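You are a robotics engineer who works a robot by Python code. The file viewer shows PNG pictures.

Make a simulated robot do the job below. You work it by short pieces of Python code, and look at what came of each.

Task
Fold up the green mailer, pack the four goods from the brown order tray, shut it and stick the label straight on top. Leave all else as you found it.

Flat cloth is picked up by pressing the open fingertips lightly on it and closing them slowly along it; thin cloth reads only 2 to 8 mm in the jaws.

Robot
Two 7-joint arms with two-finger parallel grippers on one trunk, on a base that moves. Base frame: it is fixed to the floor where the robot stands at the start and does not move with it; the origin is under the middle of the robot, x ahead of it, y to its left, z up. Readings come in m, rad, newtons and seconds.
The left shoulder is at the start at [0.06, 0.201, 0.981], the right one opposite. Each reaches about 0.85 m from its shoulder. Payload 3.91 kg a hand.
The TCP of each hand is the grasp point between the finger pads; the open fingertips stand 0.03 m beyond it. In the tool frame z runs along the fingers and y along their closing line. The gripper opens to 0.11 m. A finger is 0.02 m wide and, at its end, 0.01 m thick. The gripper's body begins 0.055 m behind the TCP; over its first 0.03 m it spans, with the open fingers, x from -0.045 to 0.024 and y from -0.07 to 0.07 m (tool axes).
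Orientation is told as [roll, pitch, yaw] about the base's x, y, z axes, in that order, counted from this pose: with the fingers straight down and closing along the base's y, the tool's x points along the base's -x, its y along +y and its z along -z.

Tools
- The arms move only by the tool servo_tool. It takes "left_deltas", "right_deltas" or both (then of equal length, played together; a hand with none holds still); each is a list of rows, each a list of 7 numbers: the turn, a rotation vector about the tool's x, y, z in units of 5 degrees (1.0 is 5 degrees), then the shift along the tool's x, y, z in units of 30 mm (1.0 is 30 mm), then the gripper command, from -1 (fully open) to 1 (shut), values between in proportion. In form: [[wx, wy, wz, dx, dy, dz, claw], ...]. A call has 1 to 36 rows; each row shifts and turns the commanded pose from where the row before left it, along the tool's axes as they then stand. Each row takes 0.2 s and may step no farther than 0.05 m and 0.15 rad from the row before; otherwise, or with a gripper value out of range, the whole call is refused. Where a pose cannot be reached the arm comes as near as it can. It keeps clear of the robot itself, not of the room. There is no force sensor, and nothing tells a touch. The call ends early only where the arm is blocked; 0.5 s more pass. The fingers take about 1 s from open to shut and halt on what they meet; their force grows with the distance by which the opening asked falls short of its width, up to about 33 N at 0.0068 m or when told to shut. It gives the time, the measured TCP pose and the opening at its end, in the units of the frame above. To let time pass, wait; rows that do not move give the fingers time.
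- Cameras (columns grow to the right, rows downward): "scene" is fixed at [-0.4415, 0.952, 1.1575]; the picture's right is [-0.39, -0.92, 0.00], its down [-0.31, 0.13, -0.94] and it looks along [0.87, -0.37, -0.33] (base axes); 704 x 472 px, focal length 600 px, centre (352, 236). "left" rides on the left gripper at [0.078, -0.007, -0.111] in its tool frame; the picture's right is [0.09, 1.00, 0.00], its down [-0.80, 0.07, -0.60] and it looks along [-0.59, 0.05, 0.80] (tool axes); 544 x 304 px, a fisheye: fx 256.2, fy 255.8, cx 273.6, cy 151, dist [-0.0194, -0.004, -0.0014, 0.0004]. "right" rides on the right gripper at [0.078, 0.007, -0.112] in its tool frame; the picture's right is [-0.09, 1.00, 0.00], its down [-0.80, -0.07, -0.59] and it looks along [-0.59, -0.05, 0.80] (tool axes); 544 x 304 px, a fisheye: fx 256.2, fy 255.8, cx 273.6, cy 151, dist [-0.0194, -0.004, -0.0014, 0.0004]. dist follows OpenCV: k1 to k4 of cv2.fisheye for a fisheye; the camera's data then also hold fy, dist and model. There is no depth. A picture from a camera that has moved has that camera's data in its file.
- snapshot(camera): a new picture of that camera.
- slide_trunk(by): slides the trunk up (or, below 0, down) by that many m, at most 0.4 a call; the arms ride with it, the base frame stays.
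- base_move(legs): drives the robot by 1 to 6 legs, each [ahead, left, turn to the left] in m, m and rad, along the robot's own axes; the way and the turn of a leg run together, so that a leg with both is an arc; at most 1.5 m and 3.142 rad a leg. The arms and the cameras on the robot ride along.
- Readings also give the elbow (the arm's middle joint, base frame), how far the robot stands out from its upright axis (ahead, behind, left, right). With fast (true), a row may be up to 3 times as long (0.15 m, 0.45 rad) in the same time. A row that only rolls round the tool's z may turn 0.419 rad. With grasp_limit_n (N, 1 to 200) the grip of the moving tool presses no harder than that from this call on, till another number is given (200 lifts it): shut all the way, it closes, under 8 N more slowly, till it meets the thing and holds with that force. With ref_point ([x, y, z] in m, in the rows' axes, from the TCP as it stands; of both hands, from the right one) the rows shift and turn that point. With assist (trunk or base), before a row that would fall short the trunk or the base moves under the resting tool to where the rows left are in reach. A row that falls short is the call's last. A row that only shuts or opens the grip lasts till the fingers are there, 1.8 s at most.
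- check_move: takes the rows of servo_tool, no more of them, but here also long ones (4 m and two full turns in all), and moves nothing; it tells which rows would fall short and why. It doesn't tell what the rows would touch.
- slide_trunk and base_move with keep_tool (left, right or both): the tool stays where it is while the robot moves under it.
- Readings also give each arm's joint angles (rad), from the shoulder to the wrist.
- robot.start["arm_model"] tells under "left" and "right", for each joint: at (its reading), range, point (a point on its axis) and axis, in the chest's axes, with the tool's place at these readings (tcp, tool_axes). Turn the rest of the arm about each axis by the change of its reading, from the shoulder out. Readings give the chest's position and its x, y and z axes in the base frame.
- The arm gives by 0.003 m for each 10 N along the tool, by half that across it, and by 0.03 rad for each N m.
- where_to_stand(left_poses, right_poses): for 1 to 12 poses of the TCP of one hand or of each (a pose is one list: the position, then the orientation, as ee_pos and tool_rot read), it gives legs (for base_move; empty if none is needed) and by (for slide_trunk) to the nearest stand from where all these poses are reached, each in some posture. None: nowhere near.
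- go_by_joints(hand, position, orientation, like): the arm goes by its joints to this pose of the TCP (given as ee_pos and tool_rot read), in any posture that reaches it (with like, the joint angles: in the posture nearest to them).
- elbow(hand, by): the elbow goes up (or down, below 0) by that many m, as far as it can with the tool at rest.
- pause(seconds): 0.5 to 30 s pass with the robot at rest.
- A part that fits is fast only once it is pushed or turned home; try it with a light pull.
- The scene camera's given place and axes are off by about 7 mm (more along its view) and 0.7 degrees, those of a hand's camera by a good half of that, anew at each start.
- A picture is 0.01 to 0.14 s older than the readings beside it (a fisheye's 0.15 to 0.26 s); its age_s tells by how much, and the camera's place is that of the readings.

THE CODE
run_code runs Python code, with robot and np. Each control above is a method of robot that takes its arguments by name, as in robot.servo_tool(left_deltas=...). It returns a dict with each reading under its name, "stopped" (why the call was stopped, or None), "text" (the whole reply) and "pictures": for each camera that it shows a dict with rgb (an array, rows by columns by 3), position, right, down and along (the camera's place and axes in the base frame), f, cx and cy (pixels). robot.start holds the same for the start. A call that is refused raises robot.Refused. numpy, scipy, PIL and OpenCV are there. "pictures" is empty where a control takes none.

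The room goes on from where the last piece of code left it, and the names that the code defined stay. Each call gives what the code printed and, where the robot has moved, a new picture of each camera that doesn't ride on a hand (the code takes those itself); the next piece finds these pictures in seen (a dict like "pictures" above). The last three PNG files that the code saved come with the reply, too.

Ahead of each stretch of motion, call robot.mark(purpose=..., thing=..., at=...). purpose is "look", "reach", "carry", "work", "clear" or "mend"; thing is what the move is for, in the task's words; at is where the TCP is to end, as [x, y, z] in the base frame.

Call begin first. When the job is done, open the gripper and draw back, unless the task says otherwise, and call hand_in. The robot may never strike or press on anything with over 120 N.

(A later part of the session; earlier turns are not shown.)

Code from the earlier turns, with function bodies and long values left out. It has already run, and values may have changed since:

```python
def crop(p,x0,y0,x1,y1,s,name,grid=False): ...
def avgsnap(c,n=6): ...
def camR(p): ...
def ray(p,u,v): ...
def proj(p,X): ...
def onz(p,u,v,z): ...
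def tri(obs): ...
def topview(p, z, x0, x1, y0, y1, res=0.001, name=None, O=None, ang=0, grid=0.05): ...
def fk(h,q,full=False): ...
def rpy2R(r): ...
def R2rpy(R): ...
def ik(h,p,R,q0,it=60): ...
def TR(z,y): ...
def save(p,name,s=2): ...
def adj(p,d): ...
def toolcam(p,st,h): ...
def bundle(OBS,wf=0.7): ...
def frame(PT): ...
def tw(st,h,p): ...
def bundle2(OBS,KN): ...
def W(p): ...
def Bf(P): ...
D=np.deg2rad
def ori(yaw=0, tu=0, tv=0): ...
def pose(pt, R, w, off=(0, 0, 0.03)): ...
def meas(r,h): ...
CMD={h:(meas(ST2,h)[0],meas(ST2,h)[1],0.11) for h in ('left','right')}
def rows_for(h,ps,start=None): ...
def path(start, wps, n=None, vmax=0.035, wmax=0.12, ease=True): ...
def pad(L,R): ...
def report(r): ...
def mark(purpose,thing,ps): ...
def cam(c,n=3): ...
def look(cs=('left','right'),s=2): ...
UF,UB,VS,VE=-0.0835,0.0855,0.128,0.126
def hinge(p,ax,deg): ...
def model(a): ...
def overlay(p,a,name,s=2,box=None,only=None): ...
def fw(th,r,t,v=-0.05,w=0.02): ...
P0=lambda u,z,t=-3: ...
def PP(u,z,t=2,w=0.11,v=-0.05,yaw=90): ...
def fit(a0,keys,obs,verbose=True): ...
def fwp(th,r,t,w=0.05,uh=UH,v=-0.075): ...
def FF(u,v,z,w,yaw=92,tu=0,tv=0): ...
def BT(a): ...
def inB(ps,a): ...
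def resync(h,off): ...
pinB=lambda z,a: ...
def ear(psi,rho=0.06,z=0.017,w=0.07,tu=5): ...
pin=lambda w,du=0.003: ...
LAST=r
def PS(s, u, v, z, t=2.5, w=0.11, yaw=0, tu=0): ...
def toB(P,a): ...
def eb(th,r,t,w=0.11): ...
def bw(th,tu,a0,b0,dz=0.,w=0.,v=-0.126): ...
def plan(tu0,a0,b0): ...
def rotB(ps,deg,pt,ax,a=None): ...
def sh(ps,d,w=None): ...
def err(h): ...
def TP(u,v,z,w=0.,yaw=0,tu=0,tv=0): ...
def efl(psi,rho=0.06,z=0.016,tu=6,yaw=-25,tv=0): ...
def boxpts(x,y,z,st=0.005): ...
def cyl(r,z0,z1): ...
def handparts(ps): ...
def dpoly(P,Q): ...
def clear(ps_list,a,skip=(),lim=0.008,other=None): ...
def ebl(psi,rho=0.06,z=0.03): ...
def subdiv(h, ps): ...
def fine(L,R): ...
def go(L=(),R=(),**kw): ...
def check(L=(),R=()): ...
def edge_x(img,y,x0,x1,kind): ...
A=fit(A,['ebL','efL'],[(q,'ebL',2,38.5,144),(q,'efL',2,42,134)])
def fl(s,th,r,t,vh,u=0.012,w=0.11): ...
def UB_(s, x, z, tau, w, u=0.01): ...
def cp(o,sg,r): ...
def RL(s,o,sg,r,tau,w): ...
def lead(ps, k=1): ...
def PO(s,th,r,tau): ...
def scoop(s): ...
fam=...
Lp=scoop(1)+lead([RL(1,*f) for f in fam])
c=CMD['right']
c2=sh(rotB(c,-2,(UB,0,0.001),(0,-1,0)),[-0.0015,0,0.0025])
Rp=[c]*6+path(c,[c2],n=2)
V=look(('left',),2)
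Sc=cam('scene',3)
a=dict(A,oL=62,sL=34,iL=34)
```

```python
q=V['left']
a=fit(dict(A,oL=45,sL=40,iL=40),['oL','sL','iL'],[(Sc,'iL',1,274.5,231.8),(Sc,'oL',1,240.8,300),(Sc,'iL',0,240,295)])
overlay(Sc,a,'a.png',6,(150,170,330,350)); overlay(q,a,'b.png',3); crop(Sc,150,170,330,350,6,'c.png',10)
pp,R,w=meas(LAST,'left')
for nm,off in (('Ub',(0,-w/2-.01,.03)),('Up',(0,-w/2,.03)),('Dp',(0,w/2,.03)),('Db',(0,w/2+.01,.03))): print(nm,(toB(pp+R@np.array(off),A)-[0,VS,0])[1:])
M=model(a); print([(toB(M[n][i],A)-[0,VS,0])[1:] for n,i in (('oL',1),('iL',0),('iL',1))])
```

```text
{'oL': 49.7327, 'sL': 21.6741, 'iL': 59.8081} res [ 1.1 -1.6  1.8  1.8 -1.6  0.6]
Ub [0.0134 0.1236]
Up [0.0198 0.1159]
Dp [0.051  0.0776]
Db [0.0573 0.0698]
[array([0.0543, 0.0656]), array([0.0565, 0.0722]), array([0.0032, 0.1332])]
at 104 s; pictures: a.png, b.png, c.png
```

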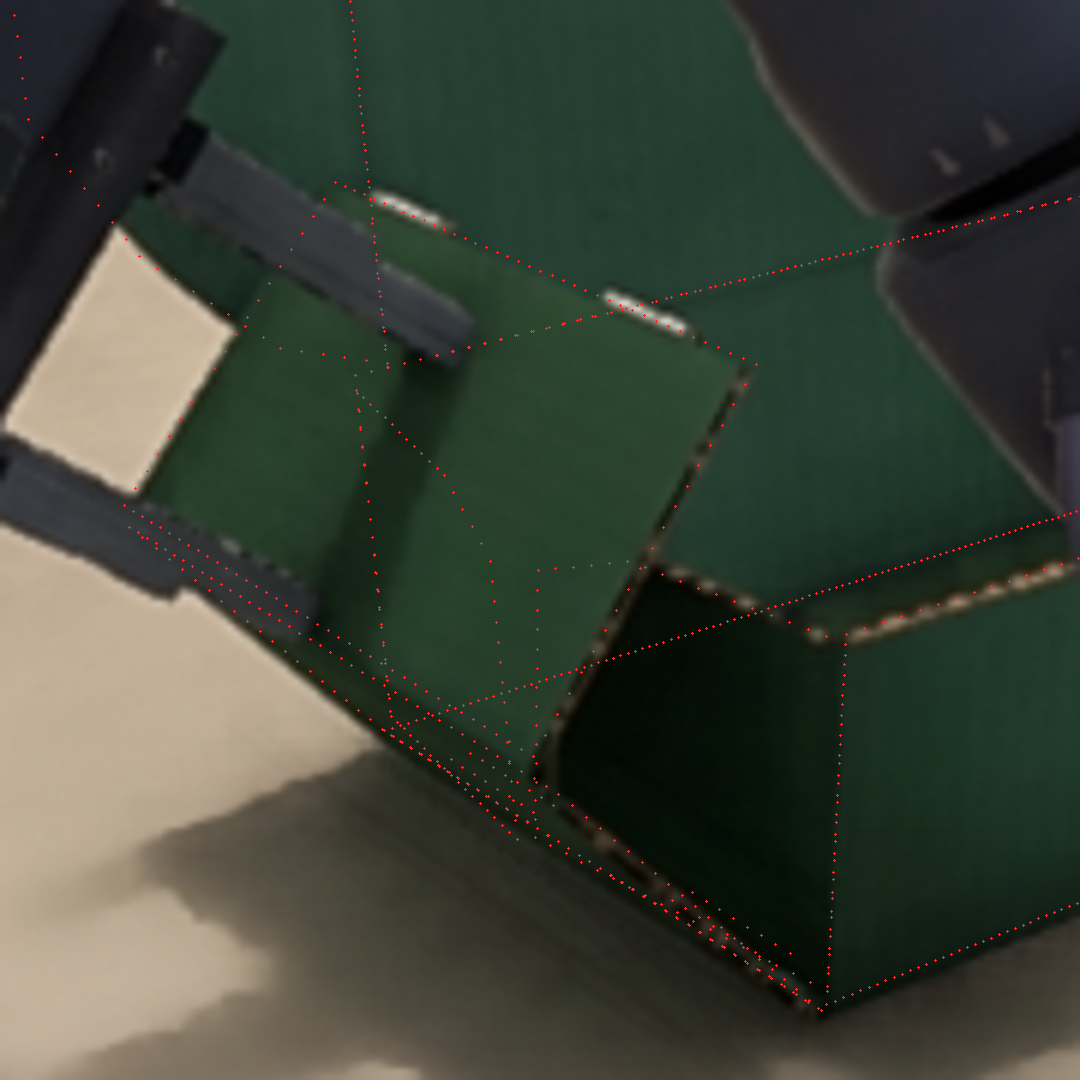

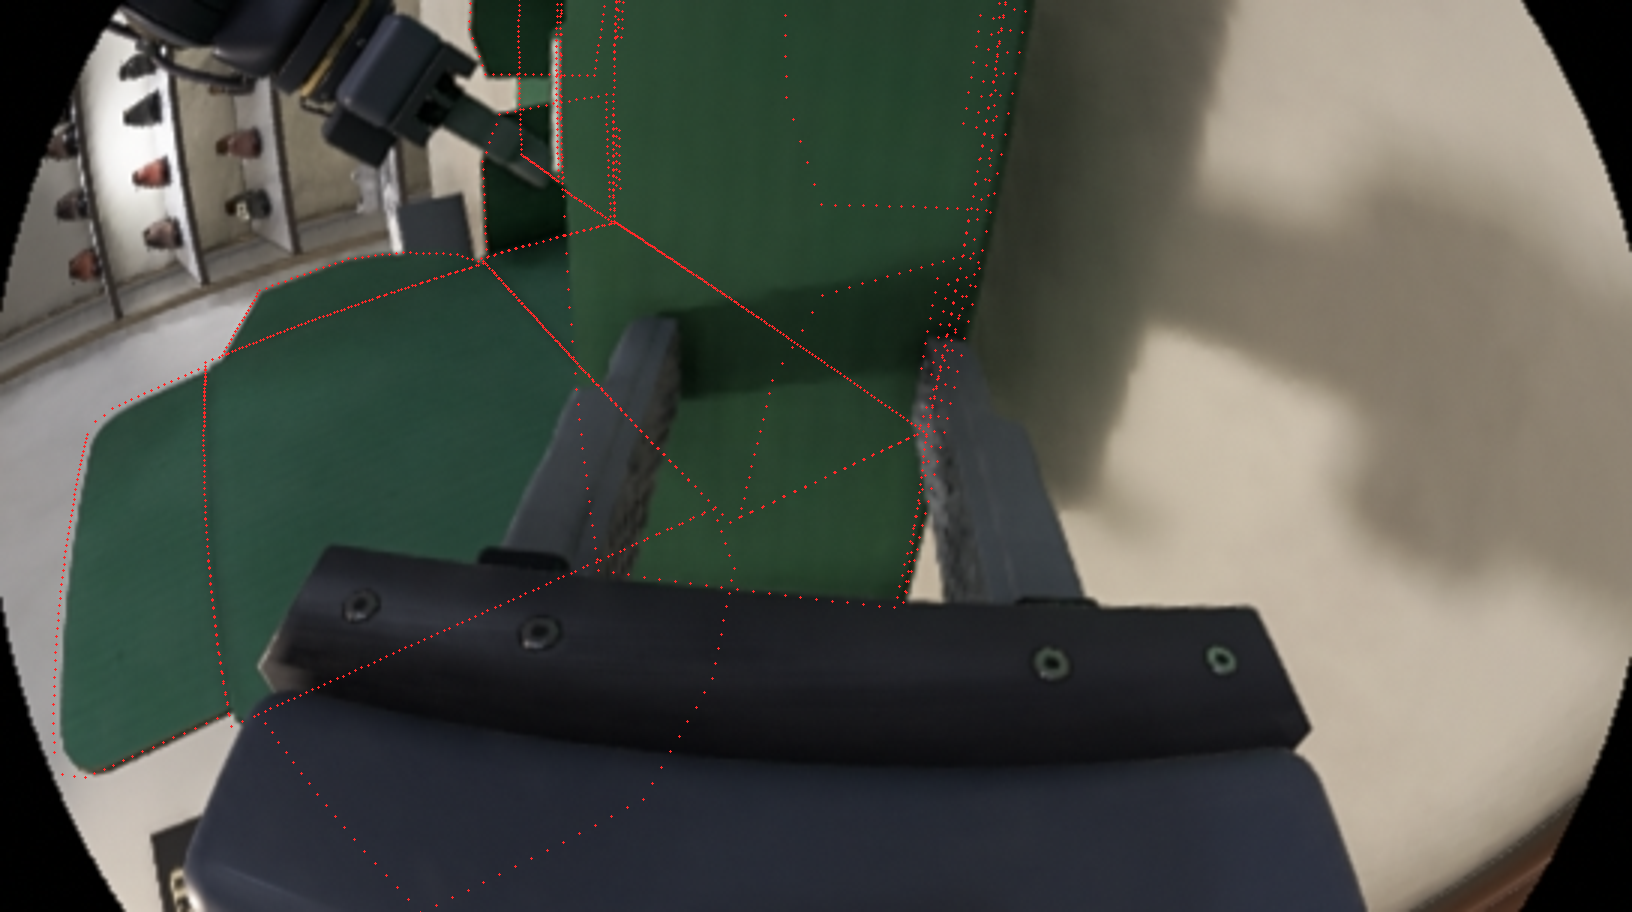

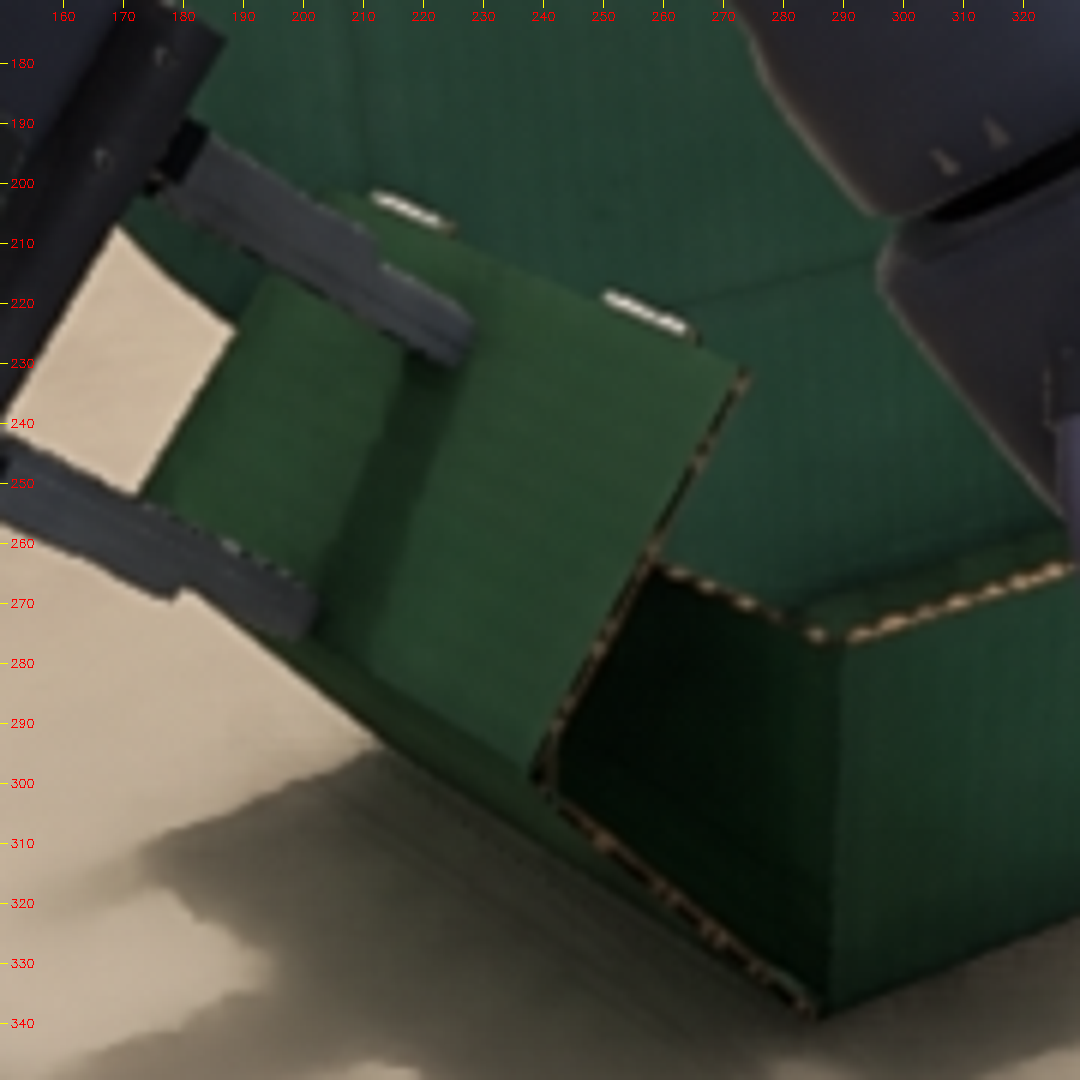

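```python
def UP_(s,x,z,tau,w,u=0.01):
    return inB(pose((u,s*(VS+x),z),ori(0,0,-s*tau),w,off=(0,-s*w/2,0.03)),A)
e2=lambda a:np.array([np.cos(D(a)),np.sin(D(a))])
def TW(s,o,sg,r=0.055,ro=0.062,gap=0.0015,u=0.01):
    U=cp(o,sg,r); Dp=np.array([0,0.00125])+ro*e2(o)+gap*e2(o-90); d=Dp-U
    return UP_(s,*U,np.rad2deg(np.arctan2(-d[1],d[0])),np.linalg.norm(d),u)
def TV(s,sg,tau,r=0.053,gap=0.002,u=0.01,o=90):
    U=cp(o,sg,r); return UP_(s,*U,tau,(gap-U[0])/np.cos(D(tau)),u)
Lp=[UP_(1,.024,.116,50,.052),UP_(1,.029,.116,50,.062),UP_(1,.029,.116,51,.078),UP_(1,.026,.115,56,.082),UP_(1,.019,.114,61,.078)]
sh_=[(50,86),(56,88),(64,88),(72,88),(80,88),(86,90),(89.5,95)]
Lp+=[TW(1,*x) for x in sh_]+[TV(1,104,18),TV(1,114,13)]
sts=[(50,78)]*5+sh_+[(90,104),(90,114)]
clear(Lp,[dict(A,oL=x[0],sL=x[1]/2,iL=x[1]/2) for x in sts],lim=0.006,other=CMD['right'])
print([round(p[2],3) for p in Lp])
Lp=lead(Lp); check(Lp)
```

```text
0 [-0.017  0.155  0.096] f+/iL 3, f-/iL 1
1 [-0.017  0.164  0.092] f-/iL 5
2 [-0.017  0.168  0.086] f-/iL 5
3 [-0.017  0.164  0.081] f-/iL 3
4 [-0.018  0.153  0.08 ] f-/iL -1
5 [-0.018  0.143  0.08 ] f+/oL 0, f-/iL -0
6 [-0.018  0.134  0.081] f+/oL 0, f-/iL -0
7 [-0.019  0.122  0.083] f+/oL 0, f-/iL -0
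8 [-0.019  0.111  0.084] f+/oL 0, f-/iL -0
9 [-0.02   0.1    0.082] f+/ebL -1, f+/oL 0, f-/iL -0
10 [-0.02   0.091  0.079] f+/ebL -1, f+/oL 0, f-/iL -0
11 [-0.021  0.086  0.075] f+/ebL -1, f+/oL 0, f-/iL -0
12 [-0.021  0.087  0.068] f+/ebL -1, f+/oL 1, f-/iL -0
13 [-0.021  0.088  0.062] f+/ebL -1, f+/oL 1, f-/iL -0
[0.052, 0.062, 0.078, 0.082, 0.078, np.float64(0.069), np.float64(0.068), np.float64(0.068), np.float64(0.068), np.float64(0.068), np.float64(0.068), np.float64(0.066), np.float64(0.062), np.float64(0.058)]
14 rows: every row is in reach
at 104 s; pictures: scene
```

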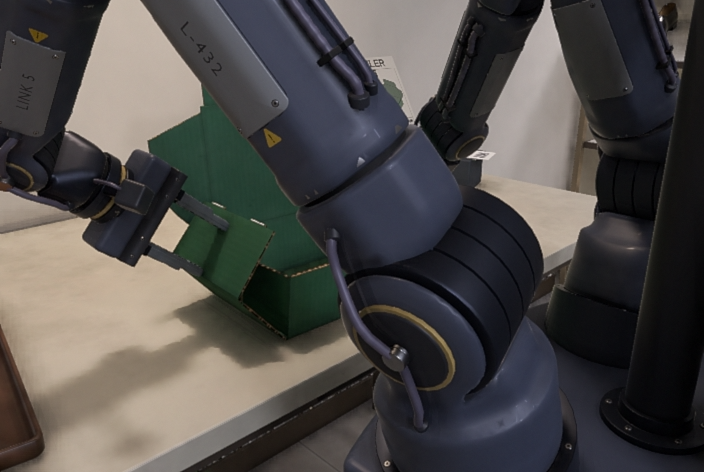

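```python
print(fam)
P=look()
save(cam('scene'),'scene.png',2)
```

```text
[(8, 34, 0.065, 42, 0.0), (18, 42, 0.061, 45, 0.0), (30, 51, 0.056, 48, 0.015), (42, 58, 0.052, 50, 0.035), (53, 64, 0.049, 51, 0.048), (62, 68, 0.047, 51, 0.05)]
at 104 s; pictures: left.png, right.png, scene.png
```

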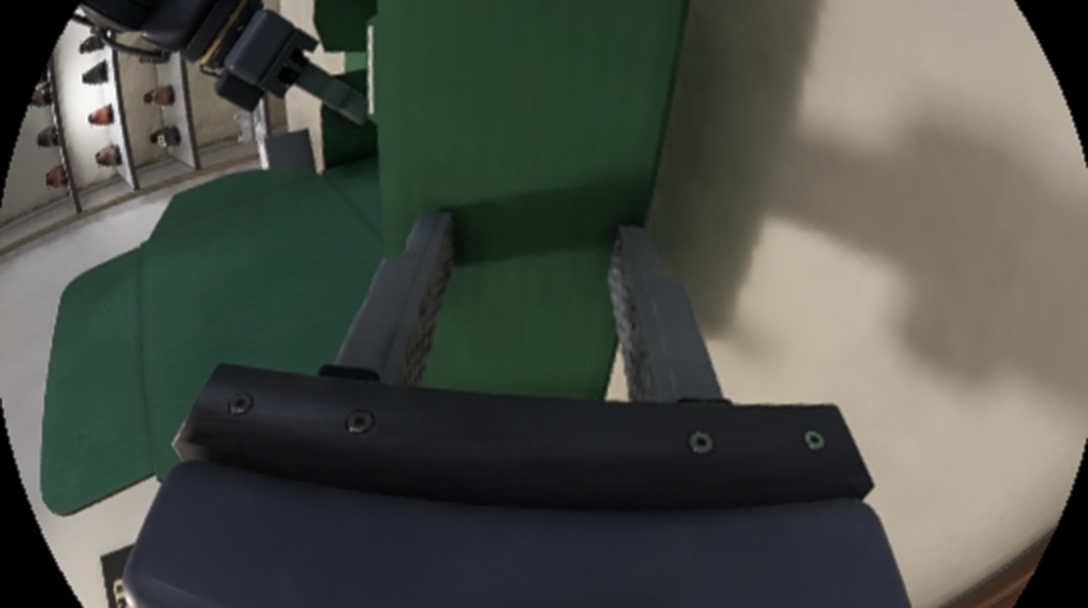

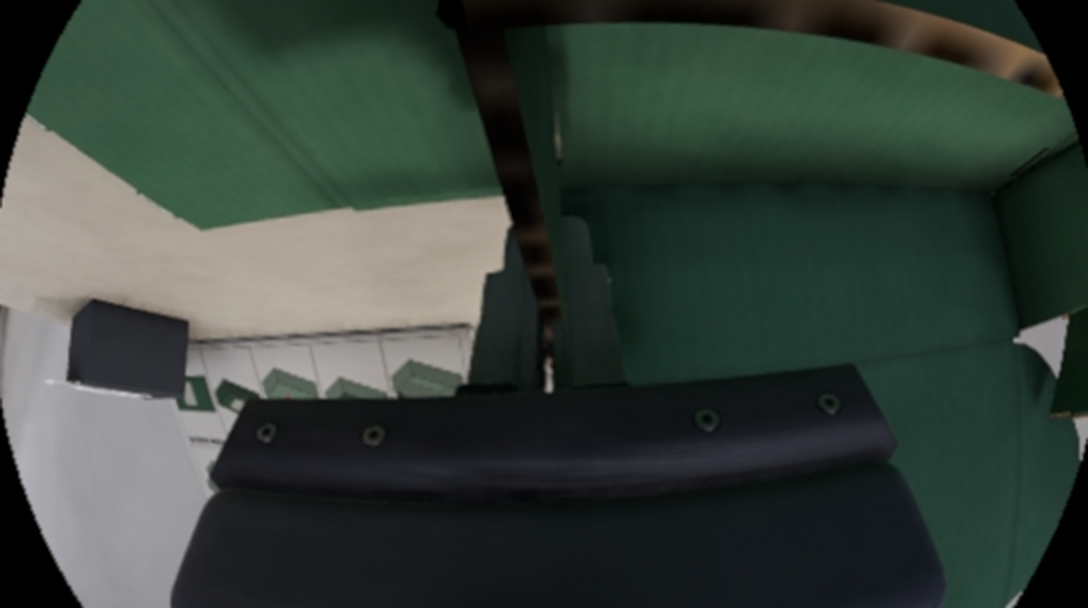

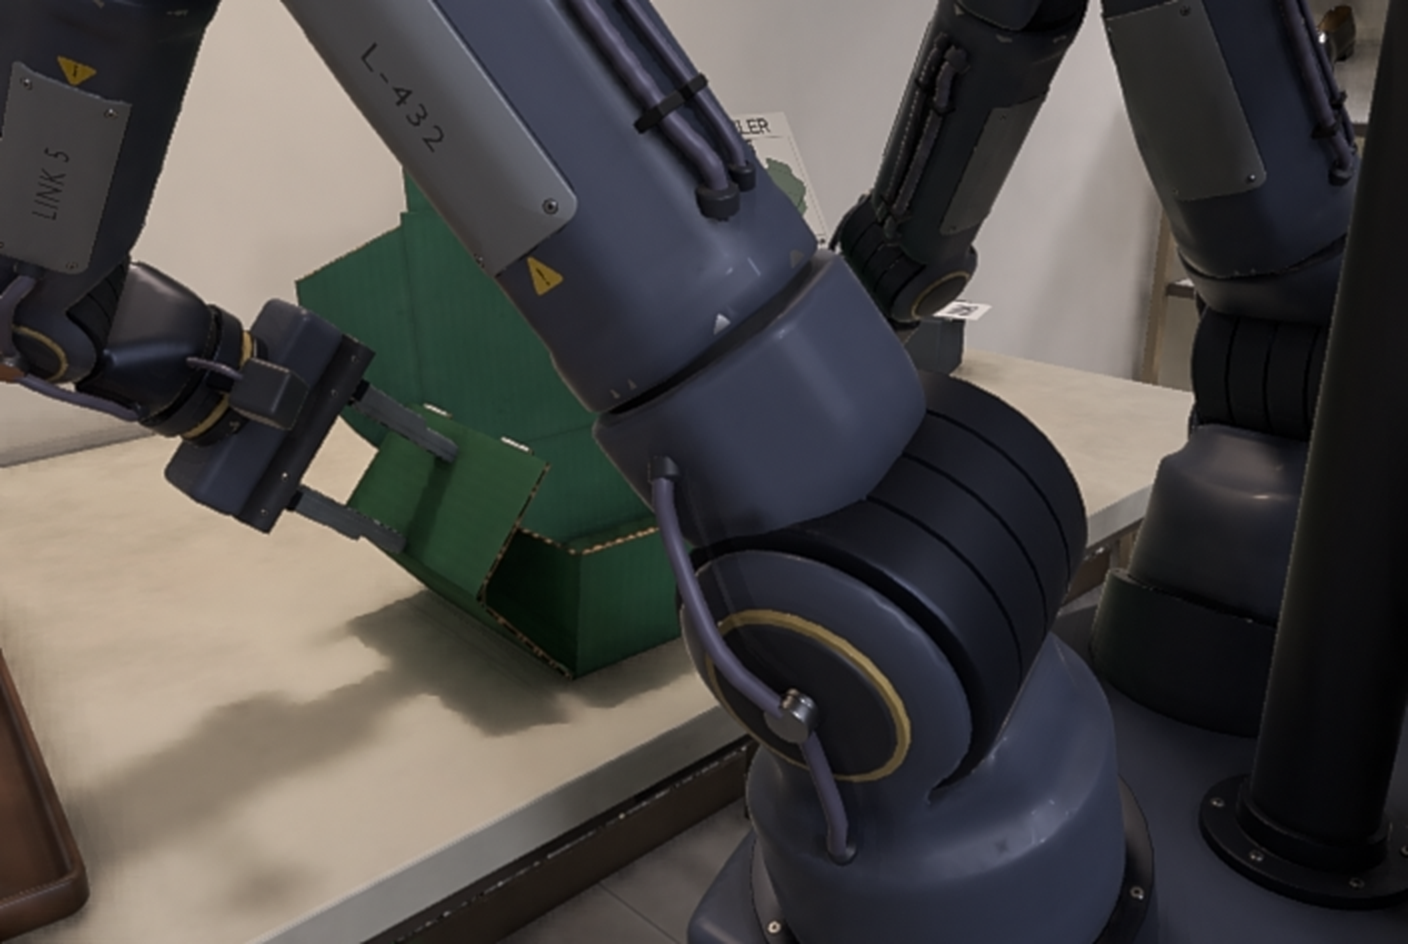

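```python
def tips(ps,s=1):
    p,R,w=ps
    a=toB(p+R@np.array([0,-s*w/2,0.03]),A); b=toB(p+R@np.array([0,s*w/2,0.03]),A)
    return np.round([s*a[1]-VS,a[2],s*b[1]-VS,b[2]],4)
print(tips(CMD['left']))
for p in Lp: print(tips(p),round(p[2],4))
mark('work','green mailer left side wall',Lp[-1]); r=go(Lp)
print(err('left'),err('right'))
P=look(); save(cam('scene'),'scene.png',2)
```

```text
[0.0158 0.1114 0.0472 0.0726]
[0.0208 0.1198 0.0606 0.0723] 0.062
[0.0239 0.1221 0.074  0.0624] 0.078
[0.0277 0.1176 0.0793 0.0538] 0.082
[0.0271 0.1133 0.0707 0.0487] 0.078
[0.0212 0.1101 0.0546 0.0497] 0.069
[0.0151 0.1114 0.0409 0.0481] 0.0683
[0.002  0.1112 0.0359 0.0518] 0.0683
[-0.0133  0.1104  0.0285  0.0563] 0.0683
[-0.0283  0.1075  0.0206  0.0598] 0.0683
[-0.0426  0.1023  0.012   0.0623] 0.0676
[-0.0527  0.095   0.005   0.0634] 0.0658
[-0.0577  0.0864  0.0004  0.0639] 0.0623
[-0.0554  0.0774  0.0001  0.0594] 0.0583
[-0.0548  0.0687  0.002   0.0556] 0.0583
left  tip [-0.0199  0.0872  0.0636] err_mm [ 0.6 -1.   1.4] rot_deg [-0.4 -0.   0.1] w 0.0582 q [-0.47  0.48 -0.29  1.87  0.02  0.84  0.14]
right tip [ 0.0037 -0.1405  0.0418] err_mm [0.5 0.2 3.2] rot_deg [ 0.  -1.1 -0.1] w 0.0018 q [-1.36  1.   -1.31  2.36 -1.02 -0.4   1.54]
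t 106.7 stopped None chest z 0.9807
TEXT: ["left joints allow a turn about the tool's z of: [4.014, -3.142]"]
[ 0.6105 -1.0195  1.4345] [0.5092 0.1738 3.223 ]
at 107 s; pictures: scene, left.png, right.png, scene.png
```

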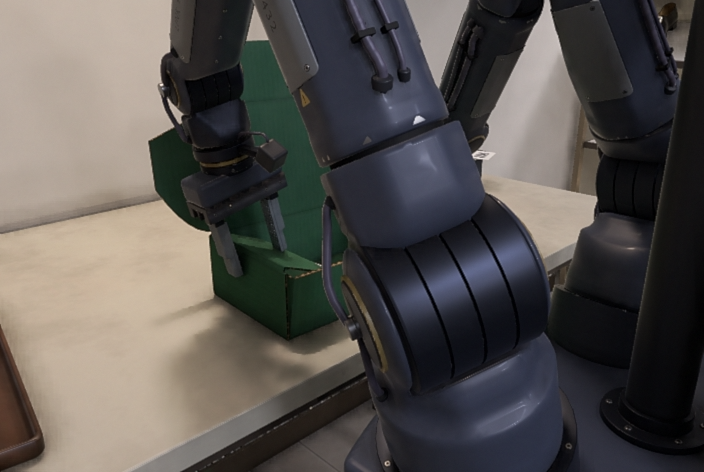

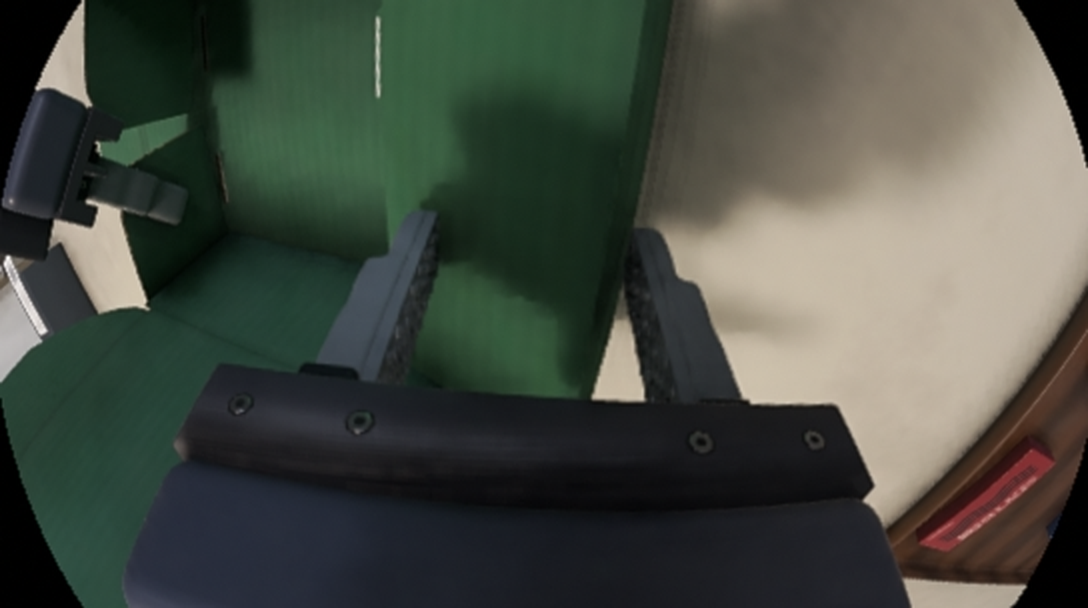

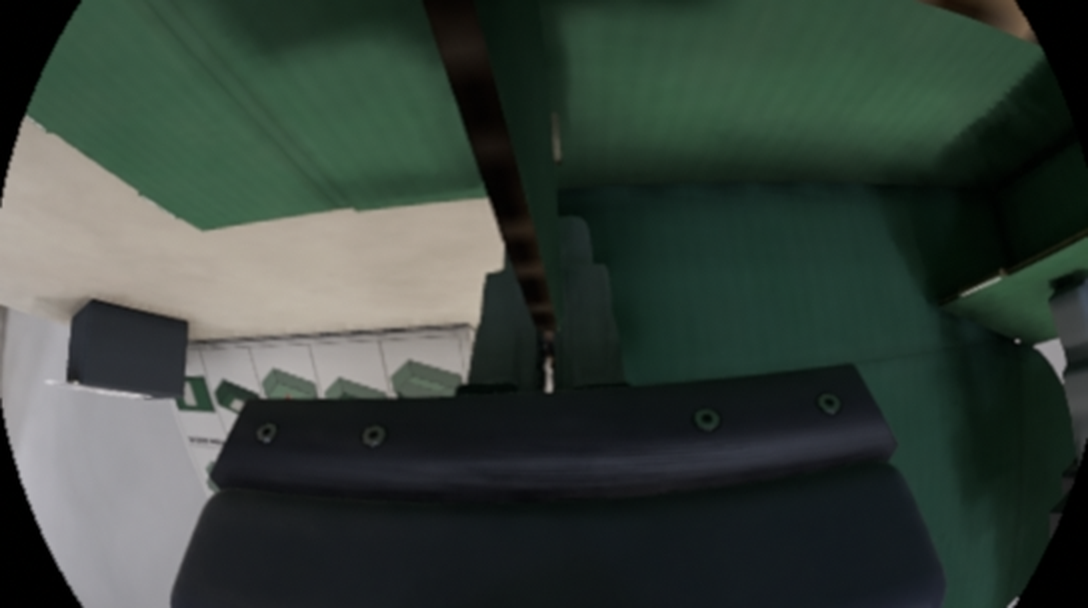

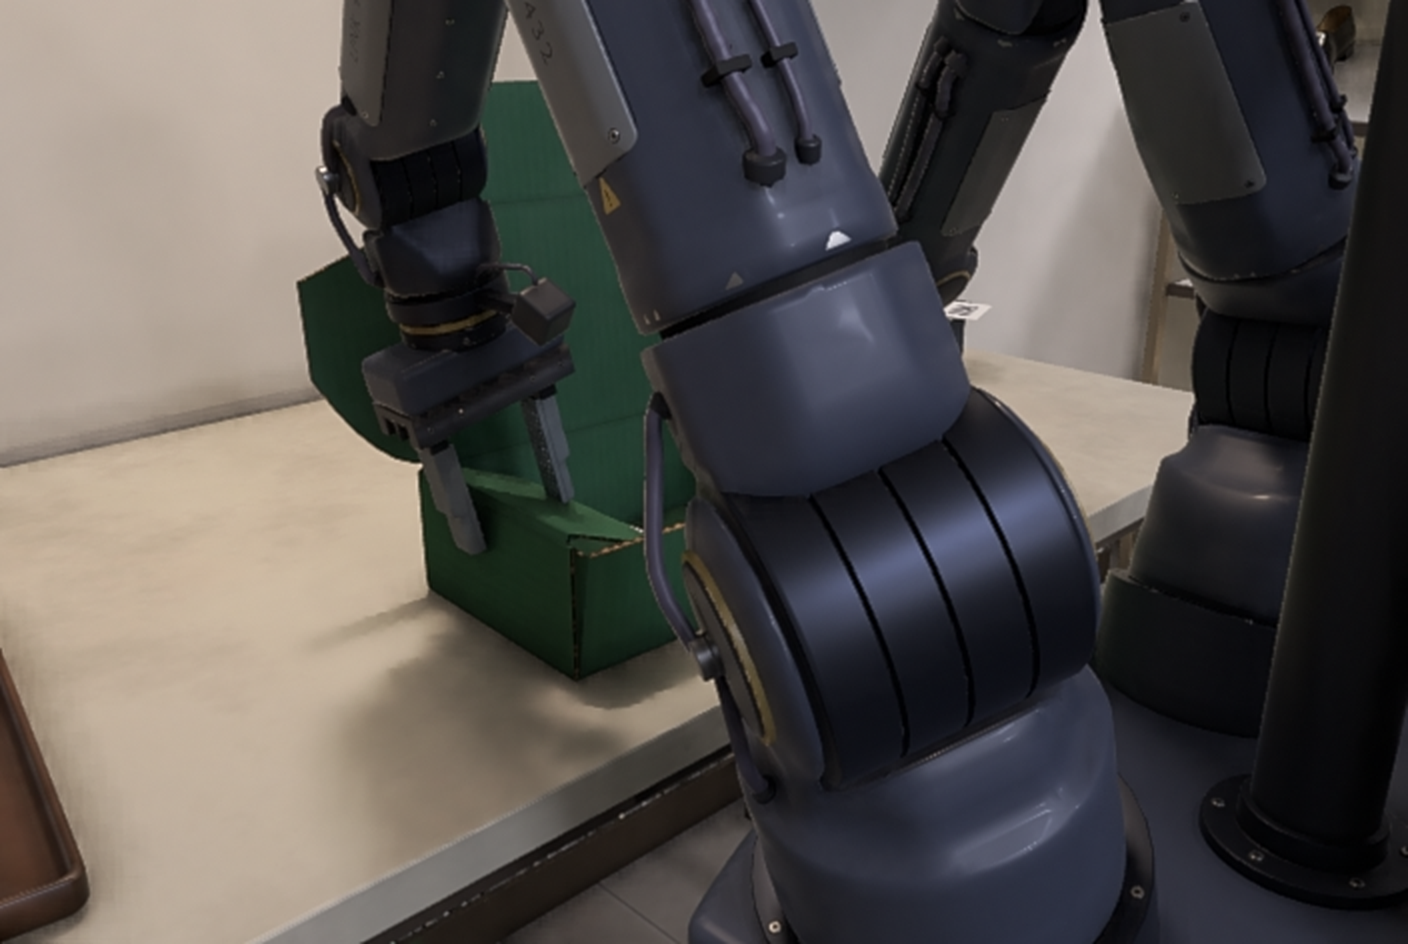

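```python
S=cam('scene',6)
crop(S,195,215,355,355,8,'a.png',False)
a=dict(A); a.update(oL=90,sL=57,iL=57,efL=90,ebL=90)
overlay(S,a,'b.png',8,(195,215,355,355))
overlay(P['right'],a,'c.png',3)
```

```text
at 107 s; pictures: a.png, b.png, c.png
```

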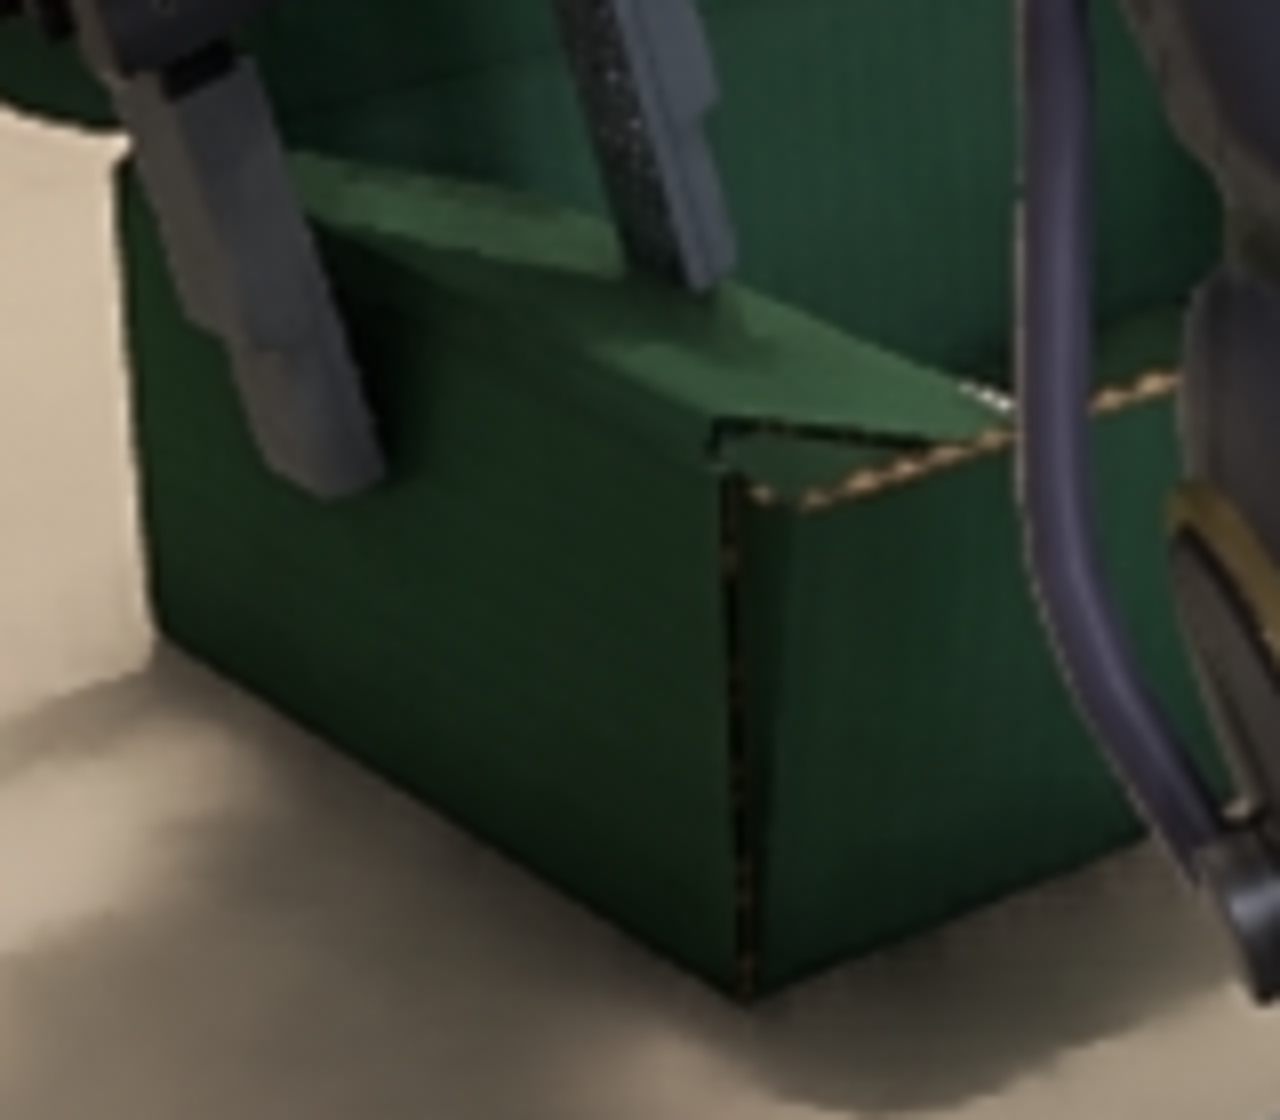

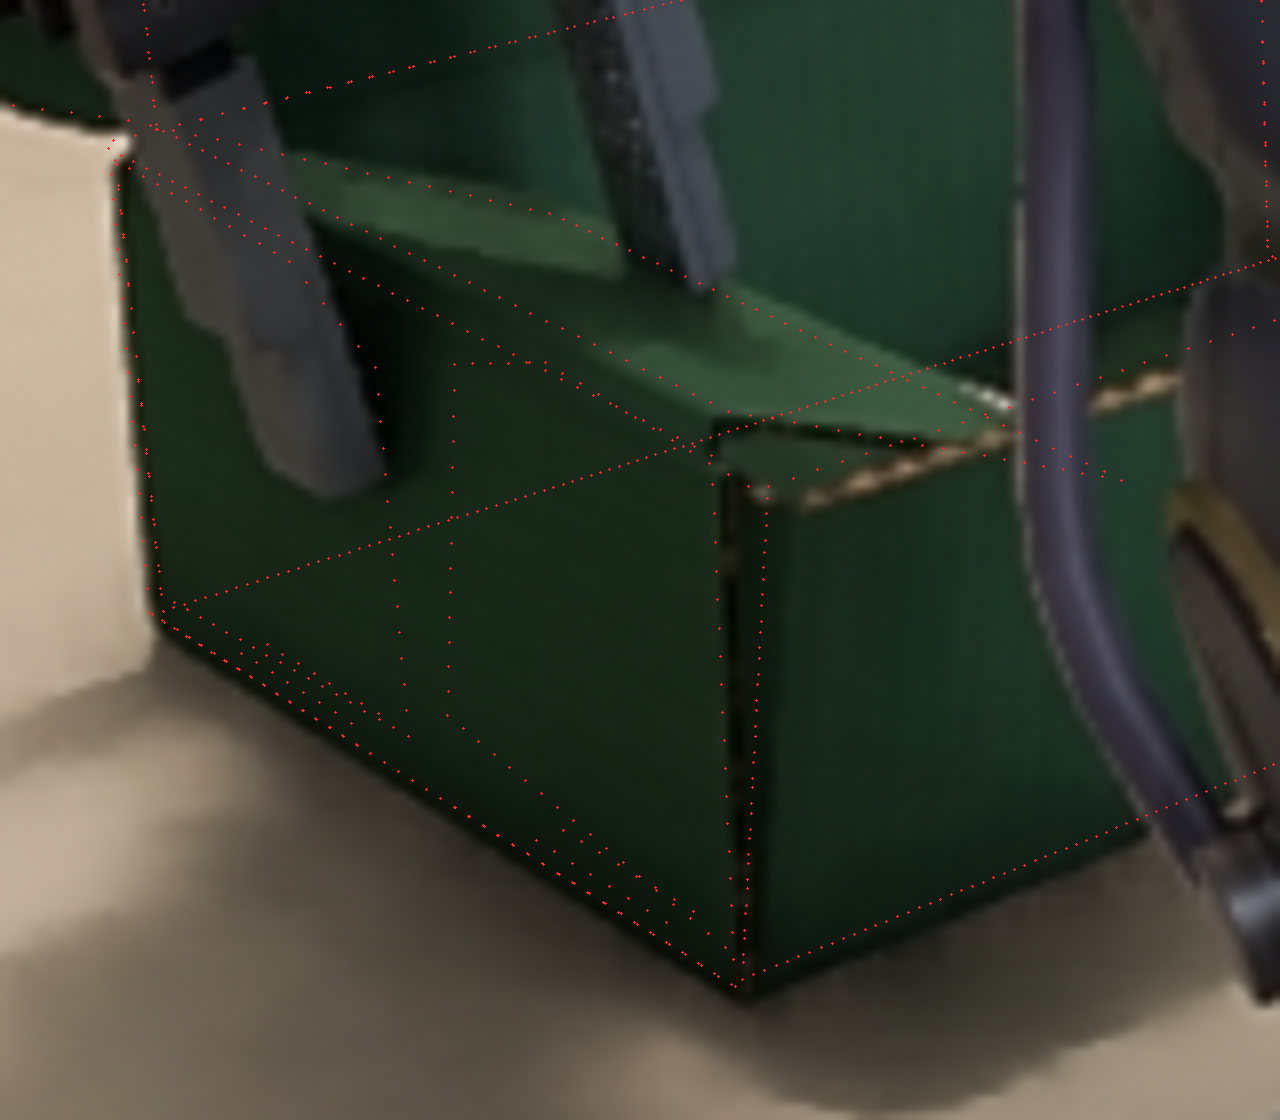

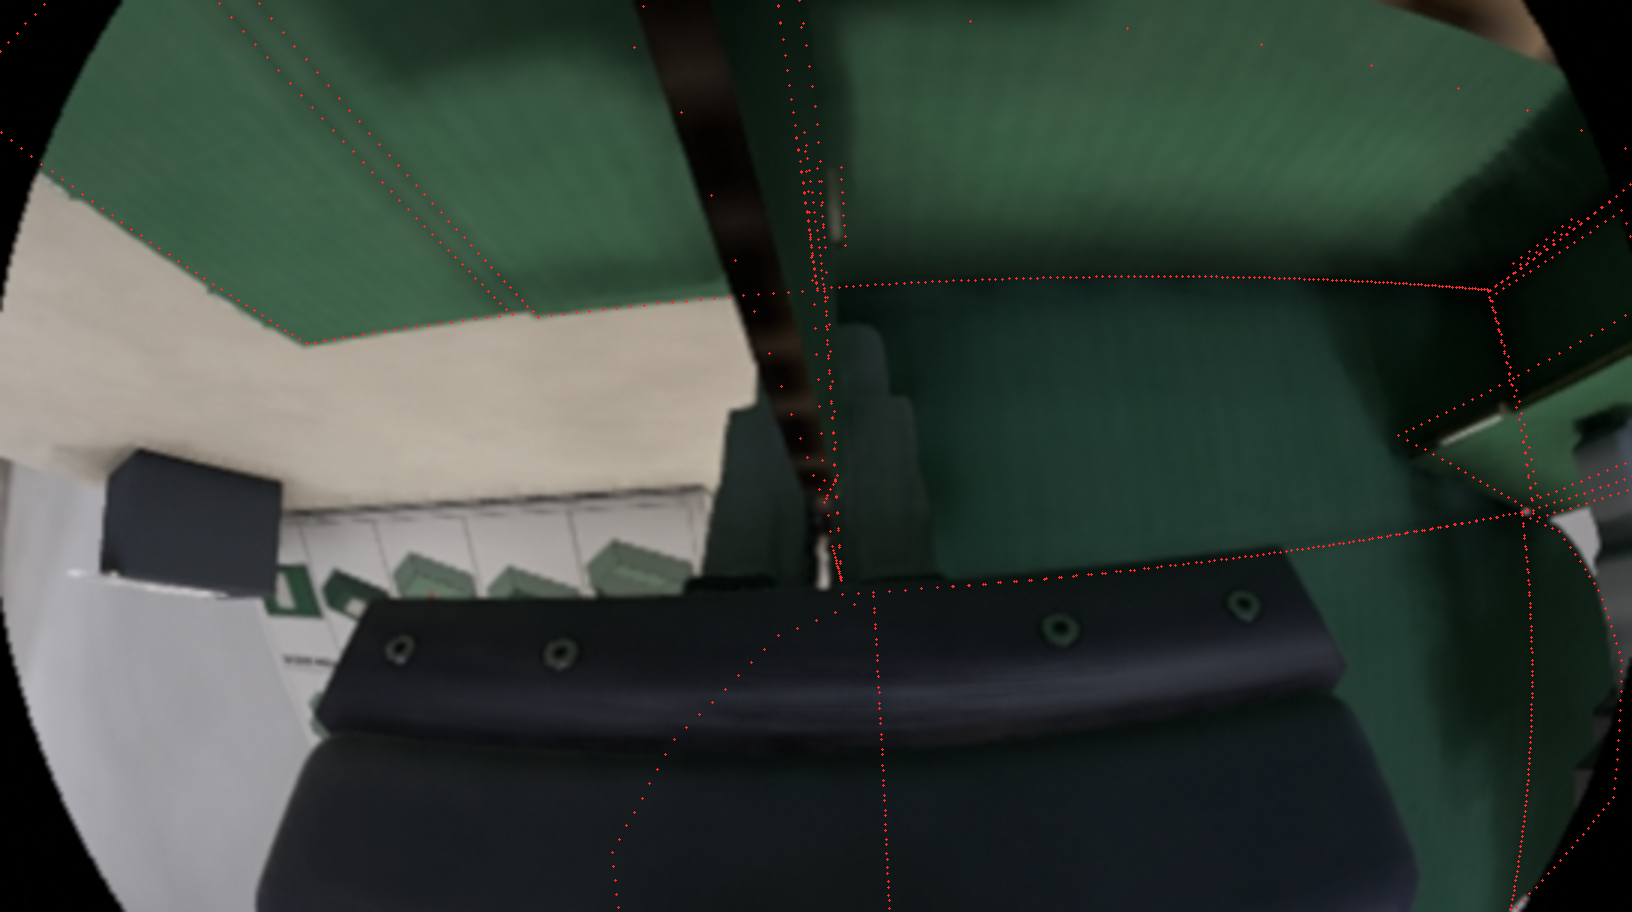

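```python
def PN(s,z,w,x=-0.0035,u=0.01): return inB(pose((u,s*(VS+x),z),ori(0,0,0),w),A)
wps=[TV(1,125,10),TV(1,135,7),TV(1,148,4),TV(1,160,2),TV(1,170,0),PN(1,0.029,0.0075)]
for p in wps: print(tips(p),round(p[2],4))
Lp=lead(path(CMD['left'],wps,n=9),1)+[wps[-1]]
for p in Lp: print(tips(p),round(p[2],4))
mark('work','green mailer left side wall',Lp[-1]); r=go(Lp)
print(err('left'),err('right')); print(r['text'])
P=look(); S=cam('scene',6); crop(S,195,215,355,355,7,'a.png',False)
```

```text
[-0.0504  0.0591  0.002   0.0499] 0.0532
[-0.0449  0.0514  0.002   0.0456] 0.0472
[-0.0359  0.0429  0.002   0.0403] 0.038
[-0.0262  0.0371  0.002   0.0361] 0.0283
[-0.0175  0.0339  0.002   0.0339] 0.0195
[-0.0072  0.029   0.0003  0.029 ] 0.0075
[-0.0518  0.0645  0.0006  0.0535] 0.0535
[-0.0488  0.0594  0.0001  0.0506] 0.0497
[-0.0447  0.0542 -0.0007  0.0478] 0.0445
[-0.039   0.0485 -0.0017  0.0445] 0.0376
[-0.0308  0.0423 -0.0027  0.0404] 0.0282
[-0.0219  0.0369 -0.0023  0.0362] 0.0197
[-0.0141  0.034  -0.0015  0.034 ] 0.0126
[-0.009   0.0312 -0.0015  0.0312] 0.0075
[-0.0072  0.029   0.0003  0.029 ] 0.0075
[-0.0072  0.029   0.0003  0.029 ] 0.0075
left  tip [-0.019   0.1018  0.0458] err_mm [ 0.2 -8.5 16.8] rot_deg [-1.9 -0.4 -0.1] w 0.0267 q [-0.6   0.56 -0.39  1.86 -0.14  0.84  0.3 ]
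right tip [ 0.0013 -0.142   0.0415] err_mm [-1.9 -1.5  2.8] rot_deg [ 0.2 -1.2 -0. ] w 0.0018 q [-1.36  1.01 -1.31  2.36 -1.02 -0.4   1.54]
t 109.1 stopped None chest z 0.9793
TEXT: ["left joints allow a turn about the tool's z of: [4.014, -2.094]"]
[ 0.2427 -8.5377 16.8   ] [-1.9273 -1.4735  2.823 ]
time: 109.1
left_ee_pos: [0.2433, 0.7915, 0.8758]
left_tool_rot: [-0.032, -0.009, 0.313]
left_width: 0.0267
left_joint angles: [-0.602, 0.557, -0.386, 1.864, -0.143, 0.84, 0.302]
left_elbow: [0.0041, 0.8025, 1.2869]
right_ee_pos: [0.3307, 0.5633, 0.8646]
right_tool_rot: [0.003, -0.692, 0.332]
right_width: 0.0018
right_joint angles: [-1.36, 1.011, -1.312, 2.358, -1.018, -0.405, 1.541]
right_elbow: [-0.0011, 0.5814, 1.2427]
left joints allow a turn about the tool's z of: [4.014, -2.094]
trunk travel left (down, up): [-0.425, 0.165]
robot x, y, heading: [-0.1144, 0.5359, 0.376]
stands out: [0.478, 0.287, 0.296, 0.291]
chest position: [-0.1147, 0.5355, 0.9793]
chest axes: [[0.9317, 0.3633, 0.0008], [-0.3633, 0.9317, 0.0013], [-0.0003, -0.0015, 1.0]]
at 111 s; pictures: scene, left.png, right.png, a.png
```

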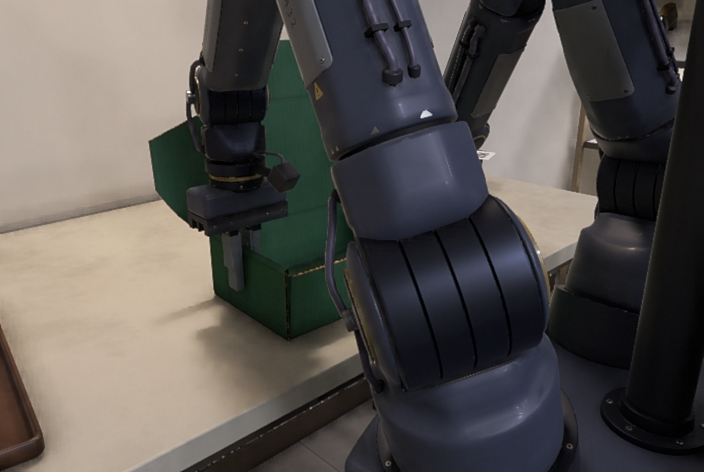

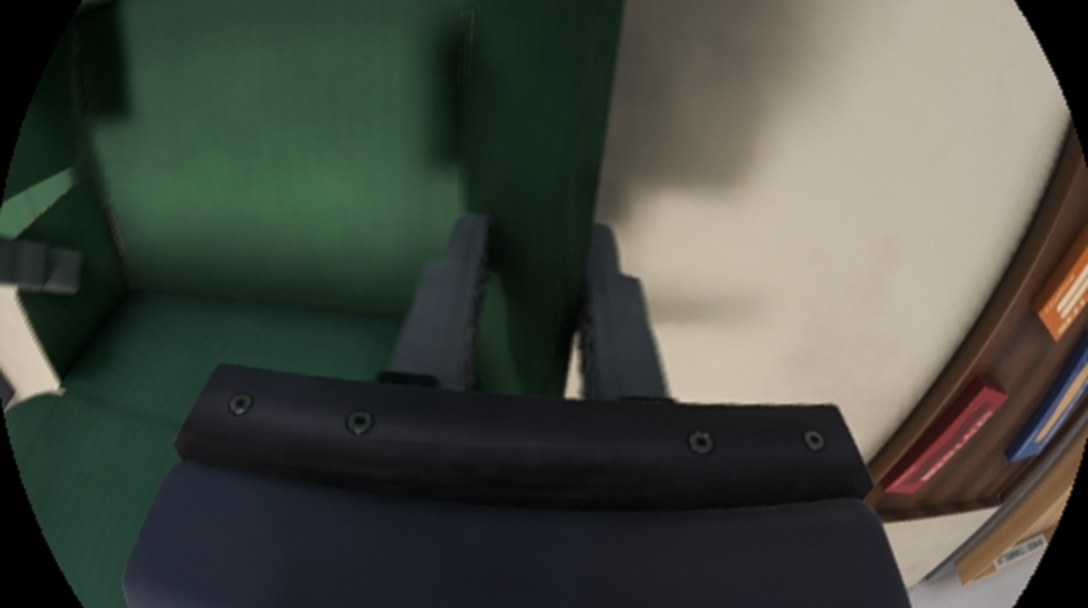

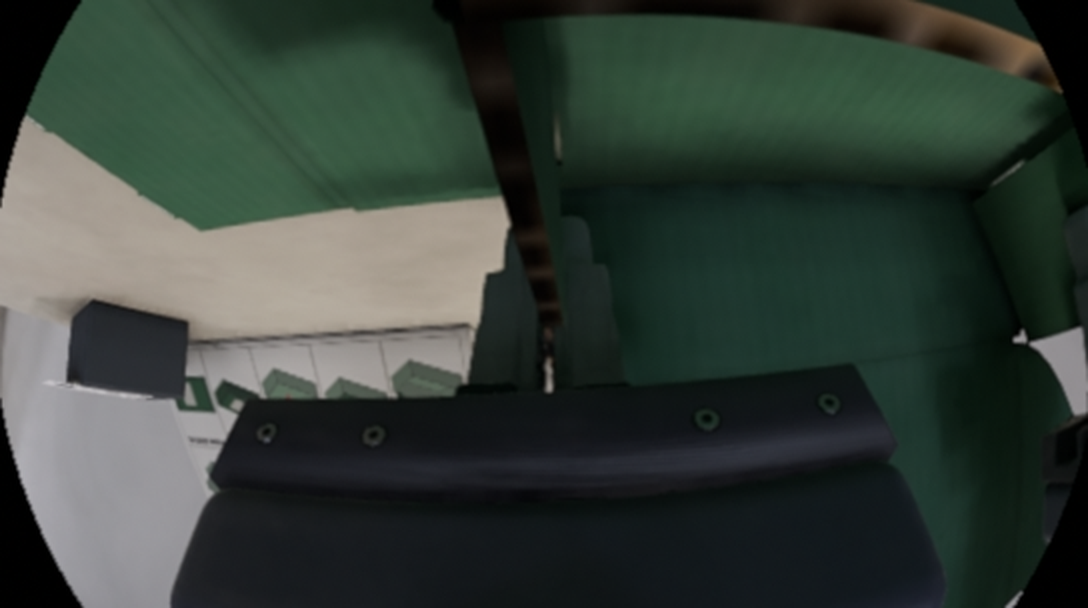

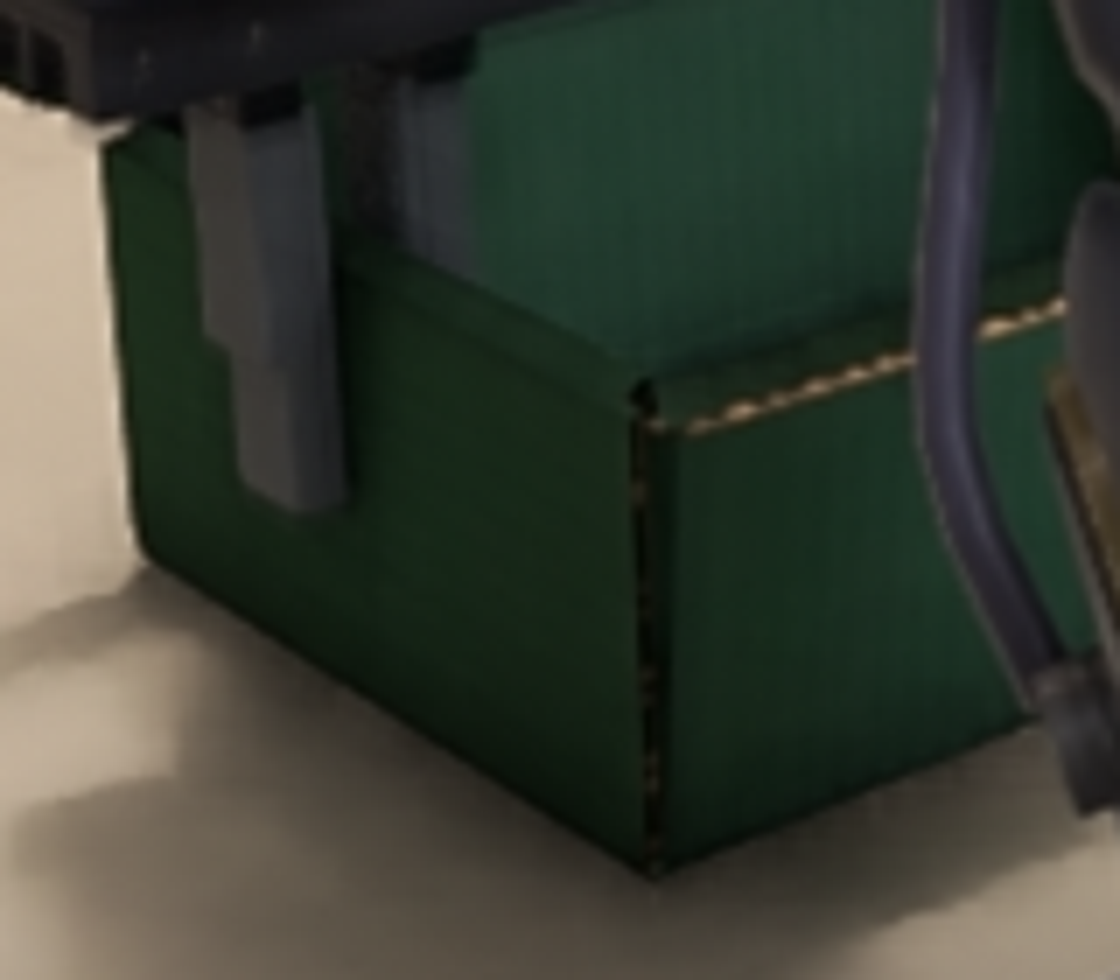

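```python
P={c:cam(c,8) for c in ('left','right')}
def enh(p,g=0.55):
    q=dict(p); q['rgb']=(255*(p['rgb']/255.)**g).astype(np.uint8); return q
crop(enh(P['right']),440,0,544,220,5,'a.png',False)
crop(enh(P['left']),180,0,340,210,5,'b.png',False)
S=cam('scene',10); crop(enh(S),270,250,320,300,20,'c.png',False)
```

```text
at 111 s; pictures: a.png, b.png, c.png
```

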